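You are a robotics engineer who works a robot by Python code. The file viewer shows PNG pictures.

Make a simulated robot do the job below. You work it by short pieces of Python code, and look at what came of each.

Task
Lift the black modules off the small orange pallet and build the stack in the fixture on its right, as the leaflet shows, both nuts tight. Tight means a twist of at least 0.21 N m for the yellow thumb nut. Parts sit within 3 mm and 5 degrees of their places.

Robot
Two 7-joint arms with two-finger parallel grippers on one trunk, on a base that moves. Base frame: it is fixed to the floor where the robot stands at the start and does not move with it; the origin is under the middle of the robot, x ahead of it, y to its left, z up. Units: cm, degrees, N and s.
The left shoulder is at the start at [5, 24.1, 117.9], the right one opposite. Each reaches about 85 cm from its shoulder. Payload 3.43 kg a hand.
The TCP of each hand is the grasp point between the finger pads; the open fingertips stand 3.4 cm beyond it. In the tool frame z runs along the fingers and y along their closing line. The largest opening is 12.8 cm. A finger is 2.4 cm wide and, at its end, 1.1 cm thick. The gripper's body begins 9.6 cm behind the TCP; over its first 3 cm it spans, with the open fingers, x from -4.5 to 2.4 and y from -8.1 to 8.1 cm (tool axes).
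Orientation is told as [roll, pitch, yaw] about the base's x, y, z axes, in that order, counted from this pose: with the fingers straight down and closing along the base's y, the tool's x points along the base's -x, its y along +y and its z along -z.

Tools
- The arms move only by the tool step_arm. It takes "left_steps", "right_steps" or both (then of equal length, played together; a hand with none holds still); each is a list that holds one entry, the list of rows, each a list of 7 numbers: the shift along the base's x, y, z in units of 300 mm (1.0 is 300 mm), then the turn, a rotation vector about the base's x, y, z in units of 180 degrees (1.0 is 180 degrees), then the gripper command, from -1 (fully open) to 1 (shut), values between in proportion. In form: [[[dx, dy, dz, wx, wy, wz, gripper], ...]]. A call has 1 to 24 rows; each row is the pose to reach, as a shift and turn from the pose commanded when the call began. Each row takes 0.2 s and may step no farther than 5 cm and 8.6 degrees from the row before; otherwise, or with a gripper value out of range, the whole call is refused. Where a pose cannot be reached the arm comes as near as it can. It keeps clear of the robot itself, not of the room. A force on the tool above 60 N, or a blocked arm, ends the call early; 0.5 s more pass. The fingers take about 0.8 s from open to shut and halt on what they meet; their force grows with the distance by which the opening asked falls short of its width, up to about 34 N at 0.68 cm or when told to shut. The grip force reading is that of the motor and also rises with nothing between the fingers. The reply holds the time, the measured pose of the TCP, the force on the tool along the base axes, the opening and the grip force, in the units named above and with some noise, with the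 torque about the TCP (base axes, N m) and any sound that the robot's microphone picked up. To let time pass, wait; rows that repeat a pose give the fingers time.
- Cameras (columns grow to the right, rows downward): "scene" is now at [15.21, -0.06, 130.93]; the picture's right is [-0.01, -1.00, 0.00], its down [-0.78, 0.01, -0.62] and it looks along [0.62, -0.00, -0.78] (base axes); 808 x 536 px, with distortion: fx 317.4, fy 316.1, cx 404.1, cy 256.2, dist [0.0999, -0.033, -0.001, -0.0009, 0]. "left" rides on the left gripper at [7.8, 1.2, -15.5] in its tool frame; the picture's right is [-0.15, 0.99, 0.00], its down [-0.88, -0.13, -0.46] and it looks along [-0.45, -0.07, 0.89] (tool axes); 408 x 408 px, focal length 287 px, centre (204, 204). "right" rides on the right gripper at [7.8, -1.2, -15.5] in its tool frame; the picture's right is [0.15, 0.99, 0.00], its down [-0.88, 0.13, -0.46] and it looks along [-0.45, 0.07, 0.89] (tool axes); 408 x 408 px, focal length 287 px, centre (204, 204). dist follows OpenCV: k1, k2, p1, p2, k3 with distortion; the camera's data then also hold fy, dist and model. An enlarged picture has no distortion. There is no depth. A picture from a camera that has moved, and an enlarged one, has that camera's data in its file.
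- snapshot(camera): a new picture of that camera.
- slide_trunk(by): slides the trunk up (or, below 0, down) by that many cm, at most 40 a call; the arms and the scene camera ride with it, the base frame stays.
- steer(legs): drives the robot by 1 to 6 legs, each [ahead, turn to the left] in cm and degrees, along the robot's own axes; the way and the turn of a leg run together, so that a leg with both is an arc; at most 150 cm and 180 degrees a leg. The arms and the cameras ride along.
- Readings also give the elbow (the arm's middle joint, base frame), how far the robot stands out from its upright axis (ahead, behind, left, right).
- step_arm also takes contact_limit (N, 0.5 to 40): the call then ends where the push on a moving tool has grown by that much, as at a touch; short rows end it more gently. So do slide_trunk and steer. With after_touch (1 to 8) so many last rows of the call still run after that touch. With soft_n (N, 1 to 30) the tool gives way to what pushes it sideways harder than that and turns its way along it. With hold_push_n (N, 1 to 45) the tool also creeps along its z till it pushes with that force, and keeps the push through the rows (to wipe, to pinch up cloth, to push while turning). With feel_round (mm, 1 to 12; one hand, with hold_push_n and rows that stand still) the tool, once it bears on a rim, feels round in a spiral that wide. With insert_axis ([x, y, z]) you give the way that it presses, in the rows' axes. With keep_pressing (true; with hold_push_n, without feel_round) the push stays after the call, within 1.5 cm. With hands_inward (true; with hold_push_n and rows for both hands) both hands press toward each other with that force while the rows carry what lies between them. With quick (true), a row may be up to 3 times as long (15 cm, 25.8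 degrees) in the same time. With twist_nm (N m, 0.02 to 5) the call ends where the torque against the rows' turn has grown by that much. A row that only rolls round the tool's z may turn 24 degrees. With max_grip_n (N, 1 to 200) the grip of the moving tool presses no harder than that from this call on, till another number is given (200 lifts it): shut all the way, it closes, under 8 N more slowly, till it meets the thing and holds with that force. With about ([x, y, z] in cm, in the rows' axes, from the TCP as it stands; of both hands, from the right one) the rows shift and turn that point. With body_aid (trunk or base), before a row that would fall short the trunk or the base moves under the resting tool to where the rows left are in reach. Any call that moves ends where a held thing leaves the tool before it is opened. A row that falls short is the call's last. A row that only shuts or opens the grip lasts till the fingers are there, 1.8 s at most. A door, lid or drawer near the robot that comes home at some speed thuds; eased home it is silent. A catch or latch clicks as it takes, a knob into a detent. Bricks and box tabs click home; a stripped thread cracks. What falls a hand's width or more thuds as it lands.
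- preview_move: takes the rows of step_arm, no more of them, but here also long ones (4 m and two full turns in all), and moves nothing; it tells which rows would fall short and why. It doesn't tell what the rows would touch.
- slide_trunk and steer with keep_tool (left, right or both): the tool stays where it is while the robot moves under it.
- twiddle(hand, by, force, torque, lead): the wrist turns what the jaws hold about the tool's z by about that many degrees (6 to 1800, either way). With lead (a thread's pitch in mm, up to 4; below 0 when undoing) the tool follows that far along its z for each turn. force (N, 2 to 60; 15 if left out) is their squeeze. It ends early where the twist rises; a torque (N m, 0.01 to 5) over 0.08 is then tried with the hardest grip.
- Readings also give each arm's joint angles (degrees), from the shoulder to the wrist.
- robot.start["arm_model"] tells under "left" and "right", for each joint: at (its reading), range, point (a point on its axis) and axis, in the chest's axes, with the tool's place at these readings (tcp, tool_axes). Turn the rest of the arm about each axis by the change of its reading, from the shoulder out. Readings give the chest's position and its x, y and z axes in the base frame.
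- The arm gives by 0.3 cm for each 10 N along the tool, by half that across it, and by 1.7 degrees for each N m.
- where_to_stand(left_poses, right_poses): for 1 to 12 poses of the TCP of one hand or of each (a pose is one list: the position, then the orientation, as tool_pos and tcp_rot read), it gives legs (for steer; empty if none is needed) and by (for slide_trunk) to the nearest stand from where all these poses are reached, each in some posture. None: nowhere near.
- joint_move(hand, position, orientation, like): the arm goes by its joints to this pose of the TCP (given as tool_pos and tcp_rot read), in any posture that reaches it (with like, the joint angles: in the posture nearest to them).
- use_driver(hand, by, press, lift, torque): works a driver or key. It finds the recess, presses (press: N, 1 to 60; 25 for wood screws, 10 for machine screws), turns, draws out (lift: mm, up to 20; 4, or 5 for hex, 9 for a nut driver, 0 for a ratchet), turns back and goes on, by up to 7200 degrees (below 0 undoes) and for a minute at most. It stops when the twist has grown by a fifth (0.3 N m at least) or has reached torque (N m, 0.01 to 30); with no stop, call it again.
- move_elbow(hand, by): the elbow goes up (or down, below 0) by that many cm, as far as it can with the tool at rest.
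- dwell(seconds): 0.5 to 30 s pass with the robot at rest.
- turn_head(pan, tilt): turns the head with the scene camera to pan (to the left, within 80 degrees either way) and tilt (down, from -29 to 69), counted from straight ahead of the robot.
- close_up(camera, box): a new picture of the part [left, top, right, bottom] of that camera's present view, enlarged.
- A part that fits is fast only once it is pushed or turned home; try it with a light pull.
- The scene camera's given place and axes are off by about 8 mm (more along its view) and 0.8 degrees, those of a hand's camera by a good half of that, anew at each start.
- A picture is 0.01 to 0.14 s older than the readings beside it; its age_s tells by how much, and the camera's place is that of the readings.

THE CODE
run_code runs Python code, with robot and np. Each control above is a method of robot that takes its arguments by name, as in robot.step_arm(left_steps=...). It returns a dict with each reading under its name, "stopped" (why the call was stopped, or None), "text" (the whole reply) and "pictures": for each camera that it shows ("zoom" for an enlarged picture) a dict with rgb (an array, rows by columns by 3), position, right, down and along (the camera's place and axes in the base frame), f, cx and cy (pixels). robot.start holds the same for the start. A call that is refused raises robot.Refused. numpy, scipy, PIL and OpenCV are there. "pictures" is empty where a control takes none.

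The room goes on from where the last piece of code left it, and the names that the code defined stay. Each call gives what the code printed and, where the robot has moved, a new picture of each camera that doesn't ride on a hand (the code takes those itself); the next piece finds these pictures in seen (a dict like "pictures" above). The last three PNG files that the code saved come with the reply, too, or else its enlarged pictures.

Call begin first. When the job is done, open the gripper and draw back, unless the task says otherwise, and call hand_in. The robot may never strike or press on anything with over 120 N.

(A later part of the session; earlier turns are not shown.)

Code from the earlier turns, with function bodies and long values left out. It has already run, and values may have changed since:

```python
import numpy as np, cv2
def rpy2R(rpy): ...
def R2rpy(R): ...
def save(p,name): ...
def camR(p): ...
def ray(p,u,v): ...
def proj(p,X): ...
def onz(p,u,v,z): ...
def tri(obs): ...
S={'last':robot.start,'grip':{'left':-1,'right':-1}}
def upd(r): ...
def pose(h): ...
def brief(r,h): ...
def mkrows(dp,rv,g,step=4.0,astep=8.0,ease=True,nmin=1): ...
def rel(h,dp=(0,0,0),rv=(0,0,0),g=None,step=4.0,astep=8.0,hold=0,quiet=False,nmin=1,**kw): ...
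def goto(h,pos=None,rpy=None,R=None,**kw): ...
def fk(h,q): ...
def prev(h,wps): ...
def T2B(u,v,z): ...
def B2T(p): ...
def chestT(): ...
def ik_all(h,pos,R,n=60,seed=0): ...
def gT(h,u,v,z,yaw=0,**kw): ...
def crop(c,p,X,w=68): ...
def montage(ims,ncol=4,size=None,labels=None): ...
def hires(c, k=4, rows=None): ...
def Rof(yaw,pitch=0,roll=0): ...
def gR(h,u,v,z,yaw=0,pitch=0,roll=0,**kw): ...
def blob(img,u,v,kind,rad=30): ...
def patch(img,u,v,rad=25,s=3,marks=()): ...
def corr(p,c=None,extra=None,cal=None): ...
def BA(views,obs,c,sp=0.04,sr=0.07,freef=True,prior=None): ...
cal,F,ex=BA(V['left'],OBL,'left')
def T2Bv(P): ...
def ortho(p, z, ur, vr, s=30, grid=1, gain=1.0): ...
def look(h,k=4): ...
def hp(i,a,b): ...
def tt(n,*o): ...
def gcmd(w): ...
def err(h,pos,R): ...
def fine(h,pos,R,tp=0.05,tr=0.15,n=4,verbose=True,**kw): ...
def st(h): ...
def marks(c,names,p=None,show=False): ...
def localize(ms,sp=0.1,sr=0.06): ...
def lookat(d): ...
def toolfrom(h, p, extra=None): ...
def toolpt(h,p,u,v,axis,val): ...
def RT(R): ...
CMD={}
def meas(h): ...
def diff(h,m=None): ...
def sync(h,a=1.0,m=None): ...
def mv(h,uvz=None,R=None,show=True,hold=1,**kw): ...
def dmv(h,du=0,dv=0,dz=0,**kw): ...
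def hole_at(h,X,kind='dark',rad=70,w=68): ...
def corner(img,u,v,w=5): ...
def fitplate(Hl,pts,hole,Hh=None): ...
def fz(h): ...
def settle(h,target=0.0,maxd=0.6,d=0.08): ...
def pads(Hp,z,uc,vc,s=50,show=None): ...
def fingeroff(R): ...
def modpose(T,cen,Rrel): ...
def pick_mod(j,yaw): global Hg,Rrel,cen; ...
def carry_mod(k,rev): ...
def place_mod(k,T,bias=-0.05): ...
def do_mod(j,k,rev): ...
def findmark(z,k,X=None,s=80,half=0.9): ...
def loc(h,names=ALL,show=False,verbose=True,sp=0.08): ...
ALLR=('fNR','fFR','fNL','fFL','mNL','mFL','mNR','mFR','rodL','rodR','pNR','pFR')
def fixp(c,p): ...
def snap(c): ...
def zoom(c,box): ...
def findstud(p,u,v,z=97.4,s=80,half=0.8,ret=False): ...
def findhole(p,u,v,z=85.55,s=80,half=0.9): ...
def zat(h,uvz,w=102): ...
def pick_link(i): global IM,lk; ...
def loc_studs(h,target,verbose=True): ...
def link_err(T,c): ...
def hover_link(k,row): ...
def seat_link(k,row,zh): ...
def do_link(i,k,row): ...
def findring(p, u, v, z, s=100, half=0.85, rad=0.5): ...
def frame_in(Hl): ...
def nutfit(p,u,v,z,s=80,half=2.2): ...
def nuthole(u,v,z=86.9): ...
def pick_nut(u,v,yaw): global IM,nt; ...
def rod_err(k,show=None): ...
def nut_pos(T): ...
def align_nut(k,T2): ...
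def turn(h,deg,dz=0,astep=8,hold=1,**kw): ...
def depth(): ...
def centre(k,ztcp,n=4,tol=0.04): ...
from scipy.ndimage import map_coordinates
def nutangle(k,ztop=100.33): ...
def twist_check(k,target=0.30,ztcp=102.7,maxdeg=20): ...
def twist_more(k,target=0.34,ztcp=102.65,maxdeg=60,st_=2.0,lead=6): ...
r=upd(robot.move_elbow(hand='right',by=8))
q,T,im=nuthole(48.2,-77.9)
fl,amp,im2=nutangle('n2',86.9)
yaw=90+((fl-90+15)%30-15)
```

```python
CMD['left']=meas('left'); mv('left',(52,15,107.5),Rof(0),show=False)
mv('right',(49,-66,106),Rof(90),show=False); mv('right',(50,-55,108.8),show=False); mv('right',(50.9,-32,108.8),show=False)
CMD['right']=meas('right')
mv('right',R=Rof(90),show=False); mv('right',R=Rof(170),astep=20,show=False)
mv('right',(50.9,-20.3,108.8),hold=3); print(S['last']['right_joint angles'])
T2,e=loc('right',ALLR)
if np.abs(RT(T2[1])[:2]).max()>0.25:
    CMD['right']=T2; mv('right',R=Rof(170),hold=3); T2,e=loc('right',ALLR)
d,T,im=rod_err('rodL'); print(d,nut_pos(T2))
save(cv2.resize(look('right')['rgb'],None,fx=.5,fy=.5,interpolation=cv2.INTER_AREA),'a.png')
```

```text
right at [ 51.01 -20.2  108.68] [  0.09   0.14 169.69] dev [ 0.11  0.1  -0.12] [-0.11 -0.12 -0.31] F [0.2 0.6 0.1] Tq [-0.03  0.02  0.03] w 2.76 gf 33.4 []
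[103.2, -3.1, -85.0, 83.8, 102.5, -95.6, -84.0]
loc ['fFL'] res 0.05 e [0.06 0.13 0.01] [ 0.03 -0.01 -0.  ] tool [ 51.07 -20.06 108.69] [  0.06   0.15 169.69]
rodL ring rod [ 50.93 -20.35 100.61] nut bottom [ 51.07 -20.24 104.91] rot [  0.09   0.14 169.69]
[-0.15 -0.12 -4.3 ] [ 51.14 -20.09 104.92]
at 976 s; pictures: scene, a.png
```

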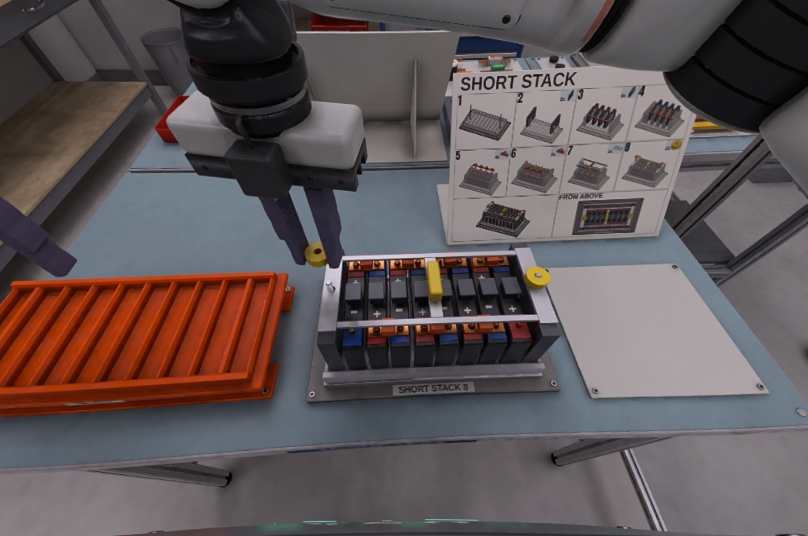

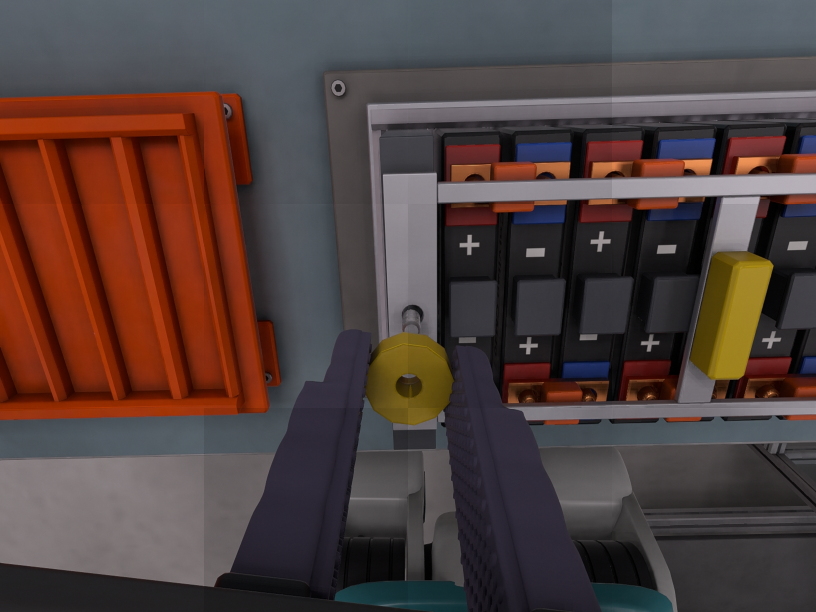

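```python
CMD['right']=(T2[0],CMD['right'][1]); dmv('right',-0.2,-0.15,0.7,hold=3,show=False)
d,T,im=rod_err('rodL'); T2,e=loc('right',('fFL','fNL','pFR','pNR')); dm=B2T(F['rodL'])-nut_pos(T2); bias=(d-dm)*[1,1,0]; print('direct',d,'marks',dm,'bias',bias)
save(cv2.resize(im,(400,400)),'b.png')
CMD['right']=(T2[0],CMD['right'][1]); dmv('right',d[0],d[1],dm[2]+0.5,step=1.5,hold=3,show=False)
for it in range(4):
    T,e=loc('right',('fFL','fNL','pFR','pNR')); d=B2T(F['rodL'])-nut_pos(T)+bias; print('err',d); CMD['right']=(T[0],CMD['right'][1])
    if np.abs(d[:2]).max()<0.05: break
    dmv('right',0.7*d[0],0.7*d[1],0,hold=3,show=False)
r=dmv('right',0,0,d[2]-1.6,contact_limit=3,step=0.12,hold=2)
T,e=loc('right',ALLR); print(nut_pos(T)); save(zoom('right',[153,140,255,242]),'a.png')
```

```text
rodL disc rod [ 50.92 -20.42 100.61] nut bottom [ 50.95 -20.5  105.75] rot [ -0.06   0.14 169.64]
loc ['fFL'] res 0.06 e [-0.01  0.16  0.01] [0.03 0.01 0.  ] tool [ 50.88 -20.31 109.53] [ -0.09   0.13 169.64]
direct [-0.03  0.08 -5.14] marks [-0.05  0.06 -5.15] bias [0.02 0.03 0.  ]
loc ['fFL'] res 0.05 e [-0.03  0.14  0.01] [0.02 0.01 0.  ] tool [ 50.76 -20.18 104.87] [ -0.03   0.1  169.69]
err [ 0.09 -0.04 -0.49]
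loc ['fFL'] res 0.05 e [0.04 0.21 0.01] [ 0.03 -0.    0.  ] tool [ 50.84 -20.19 104.92] [ -0.     0.16 169.76]
err [ 0.   -0.02 -0.54]
right t 982.9 pos [53.79, -10.81, 102.98] rot [-0.1, 0.2, 179.9] F [0.5, 0.2, 0.2] T [0.01, 0.04, -0.01] w 2.76 gf 33.4 stop stopped in row 18 (right hand): the force on the tool changed by as much as was asked; the commanded pose now lies on the row's line, as far along as the tool got []
STOP stopped in row 18 (right hand): the force on the tool changed by as much as was asked; the commanded pose now lies on the row's line, as far along as the tool got
right at [ 50.71 -20.36 102.95] [ -0.07   0.13 169.79] dev [-0.13 -0.16  0.17] [ 0.04 -0.14 -0.21] F [0.5 0.1 0.2] Tq [ 0.02  0.04 -0.01] w 2.76 gf 33.4 ["stopped in row 18 (right hand): the force on the tool changed by as much as was asked; the commanded pose now lies on the row's line, as far along as the tool got"]
loc ['fFL'] res 0.04 e [0.07 0.12 0.01] [ 0.02 -0.01 -0.  ] tool [ 50.78 -20.23 102.96] [ -0.09   0.14 169.79]
[ 50.84 -20.26  99.19]
at 983 s; pictures: scene, b.png, a.png
```

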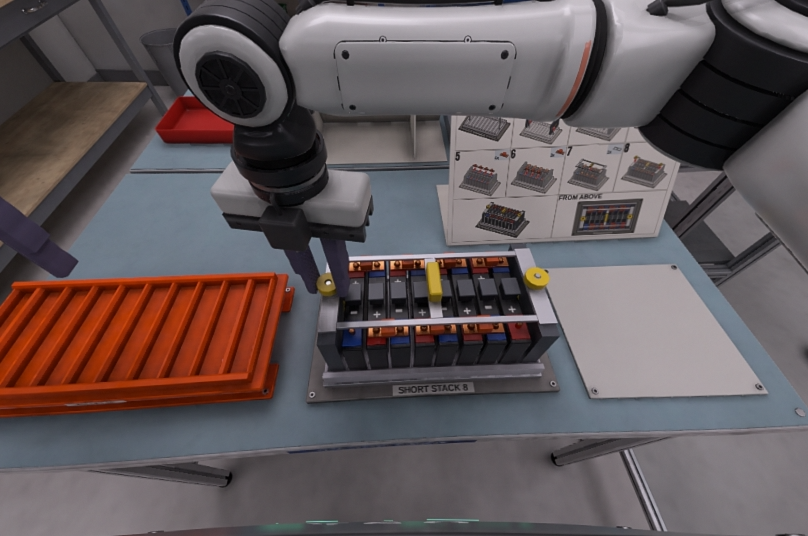

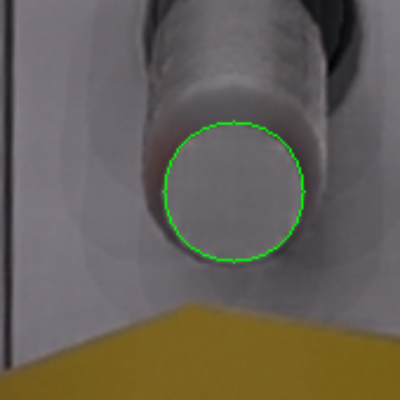

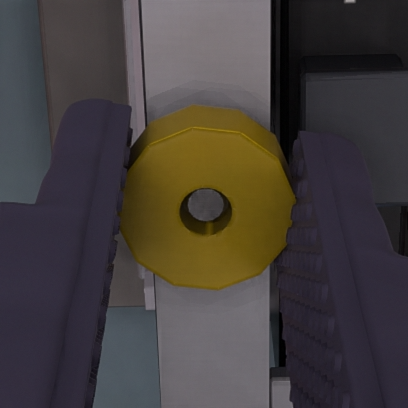

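```python
for i in range(3):
    r=rel('right',rv=[0,0,-80],hold=2,quiet=True,hold_push_n=3,twist_nm=0.15); m=meas('right')
    print(B2T(m[0]),RT(m[1]),r.get('right_mean force'),r['right_ft_torque'],r['right_joint angles'],r['stopped'])
    if r['stopped']: break
z1=zoom('right',[153,140,255,242])
CMD['right']=meas('right'); mv('right',g=gcmd(3.8),hold=3); CMD['right']=meas('right'); y=RT(CMD['right'][1])[2]
mv('right',R=Rof(y),hold=1,show=False); mv('right',R=Rof(y+90),astep=15,show=False); mv('right',R=Rof(y+180),astep=15,hold=2)
T=centre('rodL',102.95,tol=0.05); print(S['last']['right_joint angles'])
z2=zoom('right',[153,140,255,242]); save(np.hstack([z1['rgb'],z2['rgb']]),'a.png')
```

```text
[ 50.93 -20.34 102.87] [-0.12  0.22 89.83] [0.39, -0.48, 2.47] [-0.06, 0.03, 0.04] [98.4, -2.6, -90.6, 87.1, 98.3, -89.6, -2.4] None
[ 51.   -20.3  102.89] [-0.08  0.27  9.8 ] [0.56, -0.41, 2.59] [-0.01, -0.01, 0.04] [99.4, -2.6, -91.7, 86.9, 99.7, -88.5, 77.2] None
[ 51.05 -20.54 102.8 ] [  0.01   0.06 -70.33] [0.6, -2.17, 2.77] [0.0, -0.01, 0.0] [101.1, -2.5, -93.5, 87.3, 101.3, -86.5, 157.0] None
right at [ 50.85 -20.37 102.83] [  0.01   0.17 -70.29] dev [-0.21  0.17  0.03] [0.1  0.04 0.04] F [-0.3 -0.6  0.9] Tq [ 0.01  0.01 -0.02] w 3.84 gf 0.1 []
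right at [ 50.85 -20.3  102.85] [  0.3    0.01 109.94] dev [0.01 0.07 0.03] [-0.11  0.28  0.22] F [ 0.3 -0.2  0.1] Tq [ 0.01 -0.01 -0.01] w 3.84 gf 0.0 []
loc ['pNR', 'pFR'] res 0.35 e [-0.02  0.23 -0.02] [ 0.03 -0.01  0.07] tool [ 50.83 -20.08 102.83] [  0.28  -0.01 110.01]
err [ 0.08 -0.2   0.12]
loc ['pNR', 'pFR'] res 0.37 e [-0.12  0.24 -0.09] [ 0.02 -0.01  0.07] tool [ 50.85 -20.33 102.94] [  0.14   0.   109.89]
err [0.05 0.05 0.01]
loc ['pNR', 'pFR'] res 0.2 e [-0.07  0.1   0.1 ] [0.04 0.01 0.05] tool [ 50.94 -20.22 102.93] [  0.2    0.03 109.95]
err [-0.04 -0.05  0.02]
[94.5, -2.5, -86.6, 86.9, 94.6, -93.5, -22.5]
at 998 s; pictures: scene, a.png
```

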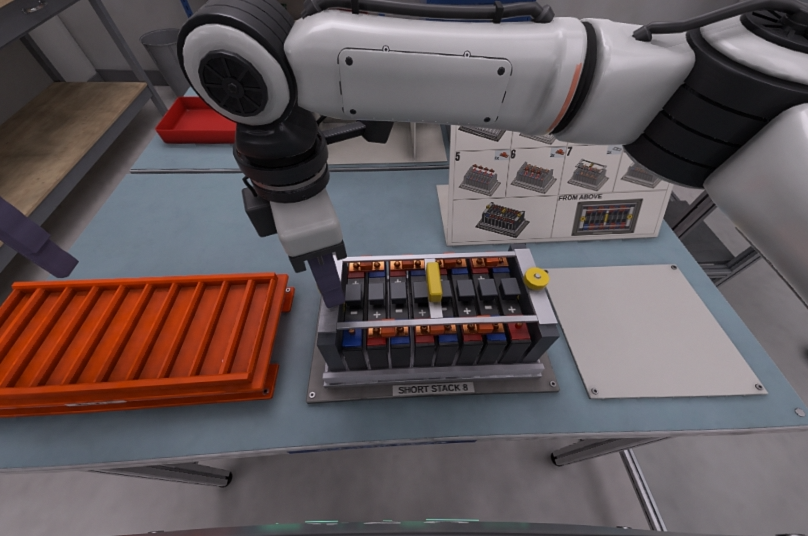

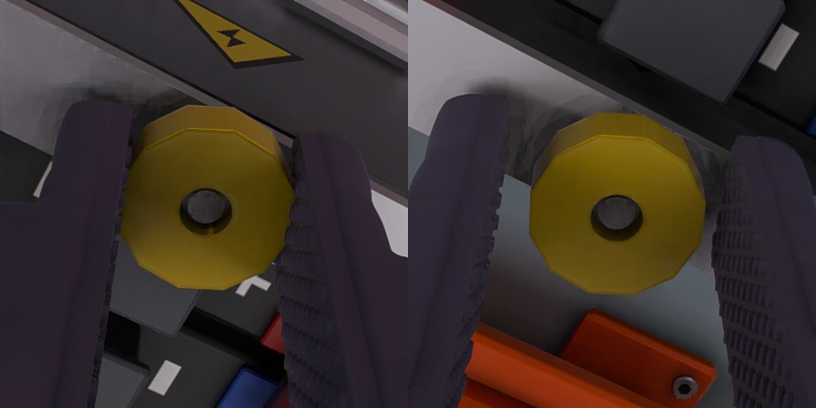

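```python
def centre_direct(k,ztop,n=3,tol=0.05):
    P=B2T(F[k])
    for it in range(n):
        q,T,im=nuthole(P[0],P[1],ztop); d=q-B2T(T[0]+T[1]@np.array([0,0,2.3])); print('direct',d)
        if np.abs(d[:2]).max()<tol and abs(d[2])<0.15: break
        dmv('right',0.7*d[0],0.7*d[1],0.7*d[2],hold=3,show=False)
def tw(**kw):
    r=upd(robot.twiddle(hand='right',force=15,lead=1.25,**kw)); print([l for l in r['text'].split('\n') if not l.startswith(('left','trunk','robot x','stands','chest','head'))])
    CMD['right']=meas('right'); S['grip']['right']=gcmd(r['right_grip_width']); print(B2T(CMD['right'][0]),RT(CMD['right'][1])); return r
centre_direct('rodL',100.65)
r=tw(by=720); z1=zoom('right',[153,140,255,242])
save(z1,'a.png')
```

```text
direct [-0.07 -0.04  0.12]
direct [-0.11  0.03 -0.12]
direct [ 0.02 -0.02  0.09]
['time_s: 1038.4', 'right_tool_pos: [53.8, -10.92, 102.65]', 'right_tcp_rot: [0.2, 0.4, -60.3]', 'right_wrist_force: [0.7, -0.3, 0.4]', 'right_mean force: [0.51, 0.41, 0.0]', 'right_ft_torque: [-0.02, -0.01, 0.0]', 'right_grip_width: 4.22', 'right_grip_force: 0.1', 'right_joint angles: [72.7, -7.7, -64.5, 87.9, 69.8, -115.4, 155.1]', 'right_elbow: [54.19, -38.46, 114.25]', 'fingers rolled: 720.0', 'strokes: 5']
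[ 50.9  -20.48 102.76] [  0.24   0.46 -70.45]
at 1038 s; pictures: scene, a.png
```

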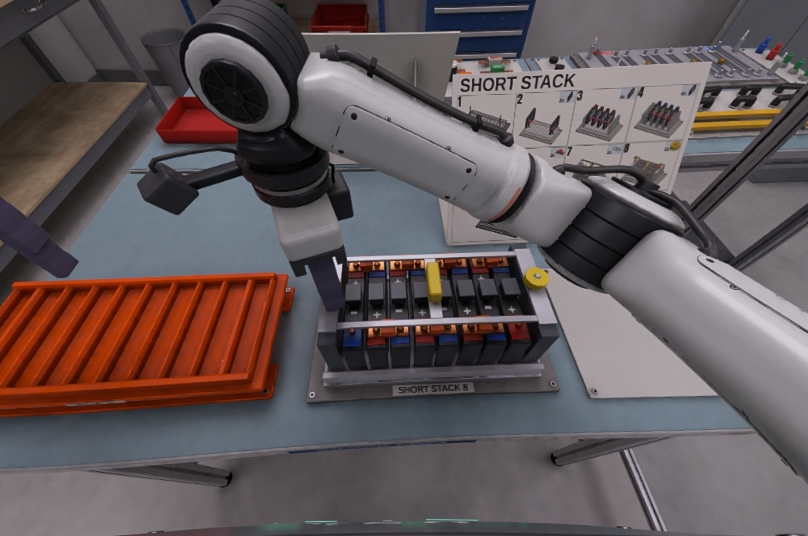

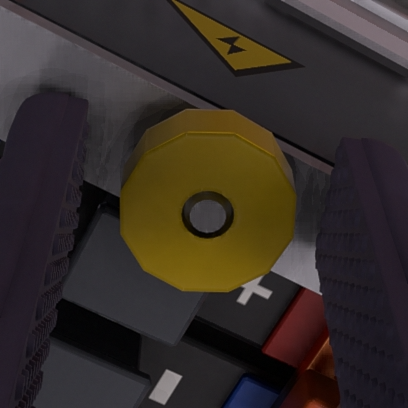

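```python
r=upd(robot.move_elbow(hand='right',by=14)); print(r['right_joint angles'],r['stopped'])
CMD['right']=meas('right'); mv('right',R=Rof(-70),hold=1)
mv('right',R=Rof(20),astep=15,show=False); mv('right',R=Rof(110),astep=15,hold=2)
centre_direct('rodL',100.45)
r=tw(by=1260,torque=0.4)
save(zoom('right',[153,140,255,242]),'a.png')
```

```text
[98.7, -2.2, -92.0, 88.0, 98.6, -87.7, 157.9] None
right at [ 50.84 -20.46 102.63] [  0.06  -0.05 -69.8 ] dev [ 0.13 -0.06 -0.05] [-0.03 -0.07  0.2 ] F [ 0.8 -0.3 -0.7] Tq [0.01 0.03 0.  ] w 4.22 gf 0.1 []
right at [ 50.92 -20.2  102.67] [  0.31  -0.   110.12] dev [ 0.21  0.2  -0.01] [-0.1   0.3   0.12] F [0.3 0.1 0.2] Tq [-0.    0.03  0.  ] w 4.22 gf 0.0 []
direct [ 0.11 -0.13  0.08]
direct [-0.01  0.04 -0.07]
['time_s: 1088.5', 'right_tool_pos: [53.92, -11.01, 102.62]', 'right_tcp_rot: [0.2, 0.3, -44.5]', 'right_wrist_force: [0.8, -0.2, -0.4]', 'right_mean force: [-0.06, 0.2, -0.06]', 'right_ft_torque: [-0.01, -0.01, 0.04]', 'right_grip_width: 4.28', 'right_grip_force: 0.1', 'right_joint angles: [76.9, -5.6, -69.7, 87.7, 75.3, -110.2, 140.6]', 'right_elbow: [55.05, -39.32, 116.22]', 'fingers rolled: 516.0', 'strokes: 6', 'stopped: the twist at the wrist rose to the torque asked for']
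[ 50.97 -20.47 102.66] [  0.15   0.34 -54.58]
at 1089 s; pictures: scene, a.png
```

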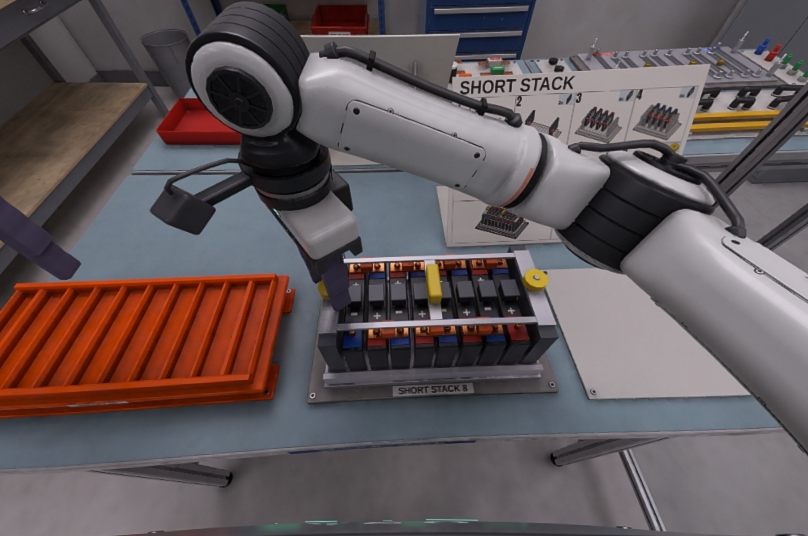

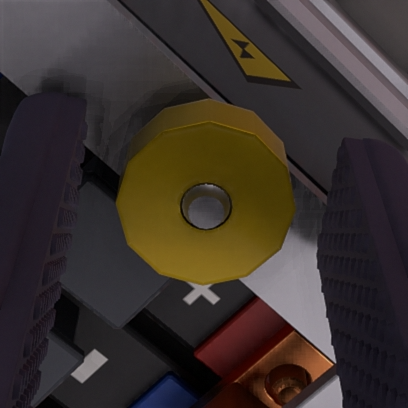

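```python
def measure_twist(k,target=0.43,maxdeg=40):
    fl,amp,im0=nutangle(k); y2=fl+30*np.round((20-fl)/30)
    CMD['right']=meas('right'); y=RT(CMD['right'][1])[2]; mv('right',R=Rof(y),g=gcmd(4.0),show=False); mv('right',R=Rof(y2),hold=2,show=False); centre_direct(k,100.33)
    mv('right',g=gcmd(3.0),hold=2,show=False); r=mv('right',g=1,hold=4); tot=0; L=[]
    while tot<maxdeg:
        r=rel('right',rv=[0,0,-2],hold=1,quiet=True,nmin=2); tot+=2; L.append(r['right_ft_torque'][2])
        print(f"{tot}:{L[-1]:.2f}/{r['right_grip_width']}",end=' ')
        ex_=[l for l in r['text'].split('\n') if not l.startswith(('left','right','time_s','trunk travel','robot x','stands out','chest ','head pan'))]
        if ex_: print(ex_)
        if r['stopped'] or (len(L)>=3 and np.mean(L[-3:])>=target) or L[-1]>0.6: break
    mv('right',g=gcmd(4.0),hold=3,show=False); CMD['right']=meas('right')
    fl2,amp,im1=nutangle(k); print('\nnut turned cw (mod 30)',round((fl-fl2)%30,1),'fingers',tot); return im1
r=upd(robot.move_elbow(hand='right',by=12)); CMD['right']=meas('right')
i1=measure_twist('rodL')
dmv('right',0,0,6,step=2,show=False)
mv('right',(50.9,-47.7,108),Rof(10),g=gcmd(4.6),hold=2,show=False); T,e=loc('right',ALLR); CMD['right']=(T[0],CMD['right'][1])
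mv('right',(50.9,-47.7,105),show=False); r=mv('right',(50.9,-47.7,102.7),contact_limit=3,step=0.5,hold=2)
if not r['stopped']:
    i2=measure_twist('rodR'); dmv('right',0,0,6,step=2,show=False); save(np.hstack([i1,i2]),'a.png')
```

```text
direct [-0.2   0.05  0.05]
direct [ 0.02  0.05 -0.02]
direct [ 0.02  0.07 -0.02]
right at [ 51.04 -20.37 102.62] [-0.06  0.2  26.74] dev [ 0.22 -0.   -0.03] [-0.14  0.15  0.1 ] F [ 0.3 -0.9 -0.1] Tq [-0.01 -0.03  0.01] w 2.78 gf 33.8 []
2:0.35/2.78 4:0.42/2.78 6:0.37/2.78 8:0.34/2.78 10:0.36/2.78 12:0.38/2.78 14:0.44/2.78 16:0.43/2.78 18:0.28/2.78 20:0.34/2.79 22:0.42/2.79 24:0.49/2.79 26:0.50/2.79 
nut turned cw (mod 30) 25.9 fingers 26
loc ['fNR', 'mFL', 'rodR'] res 0.5 e [ 0.01  0.06 -0.01] [-0.04  0.08 -0.02] tool [ 50.97 -47.6  108.02] [-0.11  0.07 10.09]
right at [ 50.85 -47.71 102.54] [0.01 0.08 9.99] dev [-0.05 -0.01 -0.16] [-0.01  0.08 -0.01] F [ 0.  -0.3  0.3] Tq [ 0.01 -0.03  0.02] w 4.58 gf 0.0 []
direct [ 0.04 -0.    0.12]
right at [ 50.79 -47.72 102.52] [-0.02  0.01 27.63] dev [-0.06 -0.02 -0.02] [-0.02 -0.    0.13] F [ 0.   0.3 -0.1] Tq [ 0.01 -0.    0.03] w 2.77 gf 34.6 []
2:0.48/2.77 4:0.39/2.77 6:0.48/2.77 
nut turned cw (mod 30) 5.2 fingers 6
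at 1125 s; pictures: scene, a.png
```

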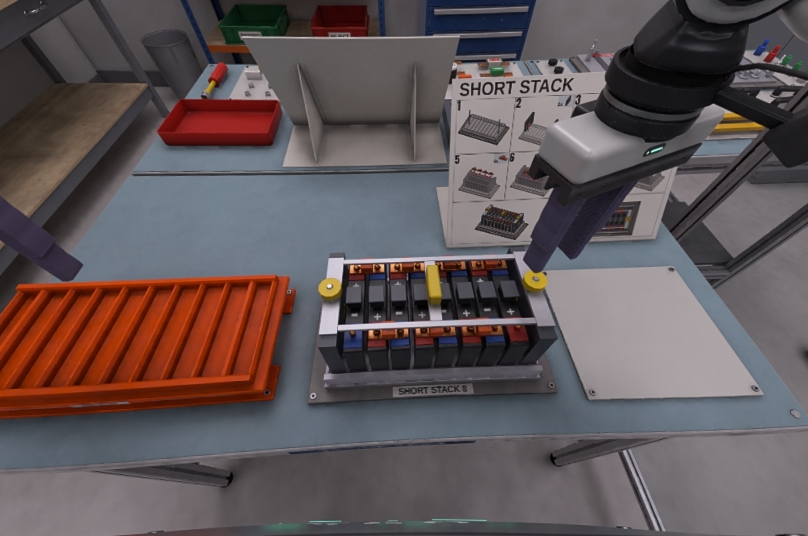

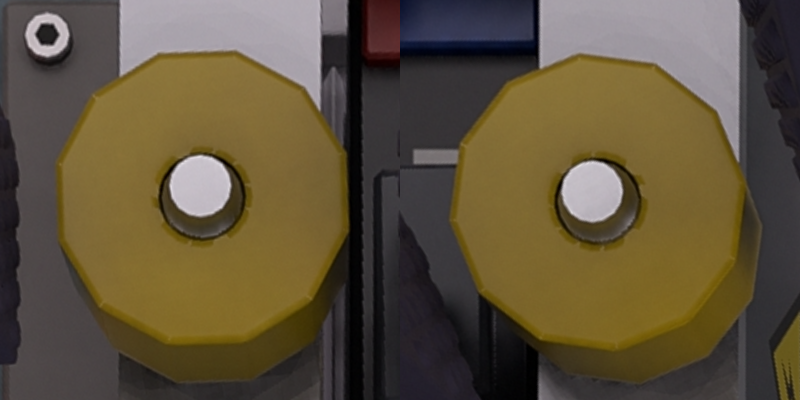

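```python
CMD['right']=meas('right')
mv('right',(52.5,-34,114),Rof(0),g=-1,hold=3,show=False)
T,e=loc('right',ALLR); Hr=corr(hires('right'),'right',e); save(ortho(Hr,98.3,(41,61),(-51,-17),s=45),'a.png')
mv('right',(44,-60,114),Rof(0),hold=2,show=False)
save(zoom('scene',[295,235,575,420]),'b.png')
save(zoom('scene',[545,170,680,260]),'c.png')
```

```text
loc ['fNL', 'mFL', 'rodL', 'rodR', 'pNR', 'pFR'] res 0.57 e [0.02 0.1  0.09] [-0.09  0.11  0.01] tool [ 52.63 -33.9  114.08] [0.06 0.21 0.18]
at 1128 s; pictures: scene, a.png, b.png, c.png
```

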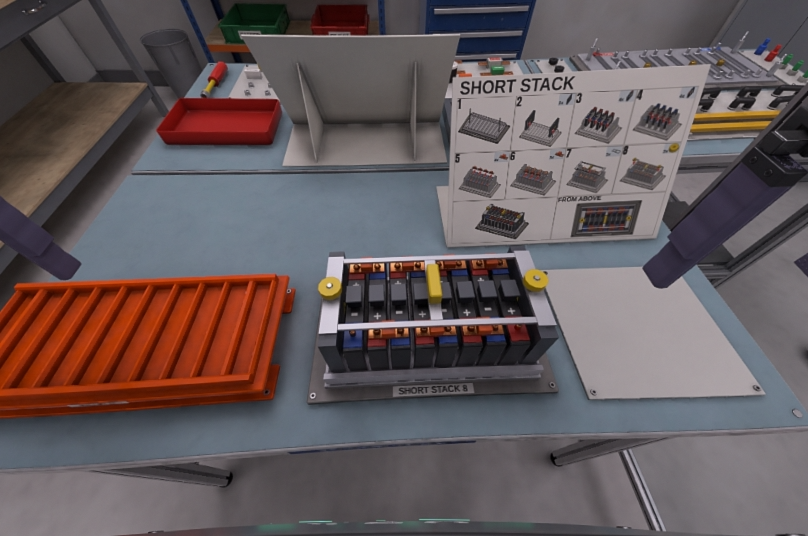

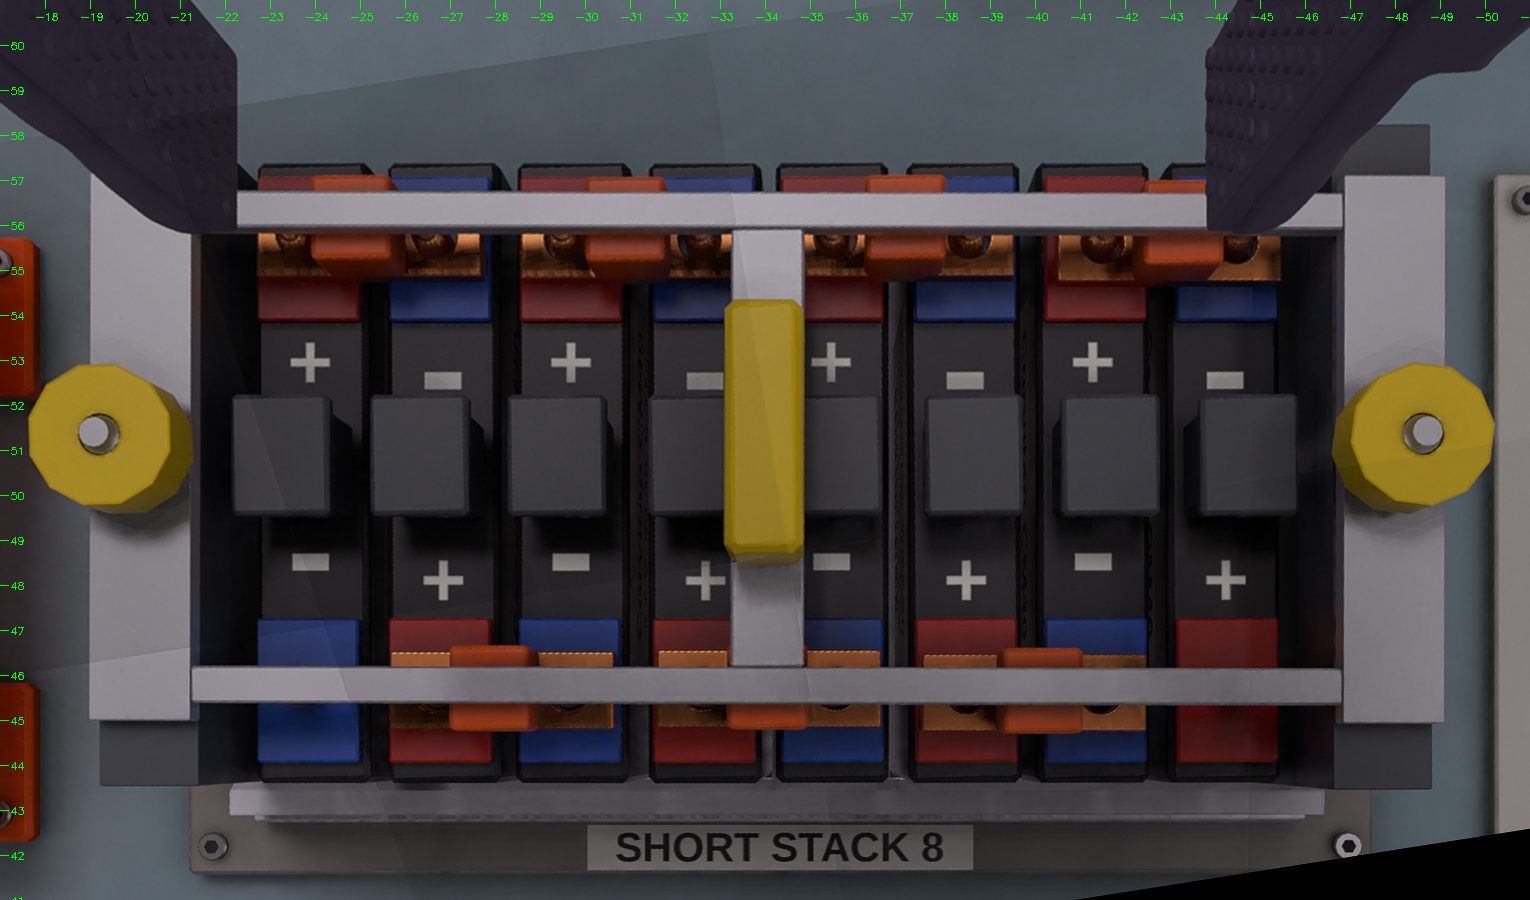

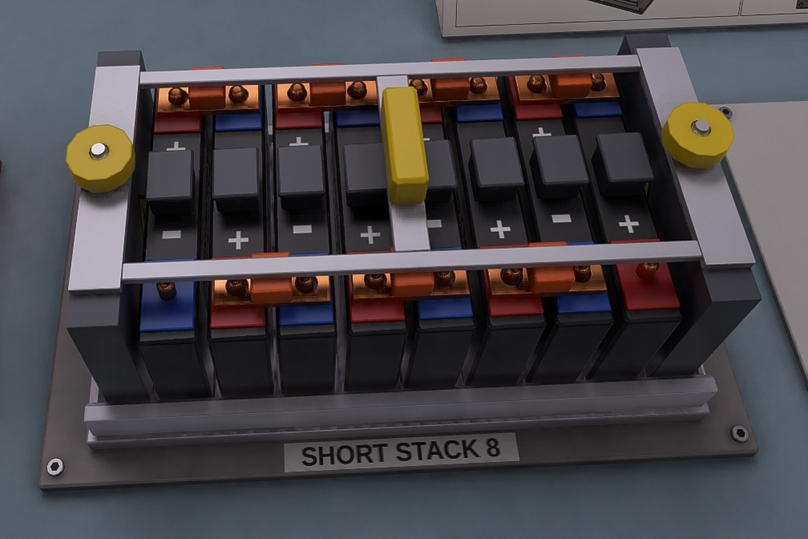

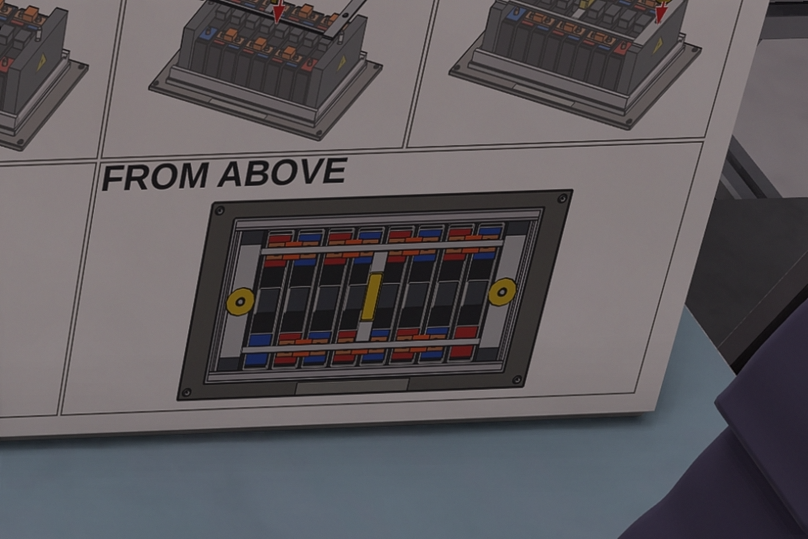

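Request:
hand_in()

```text
Handed in.
```

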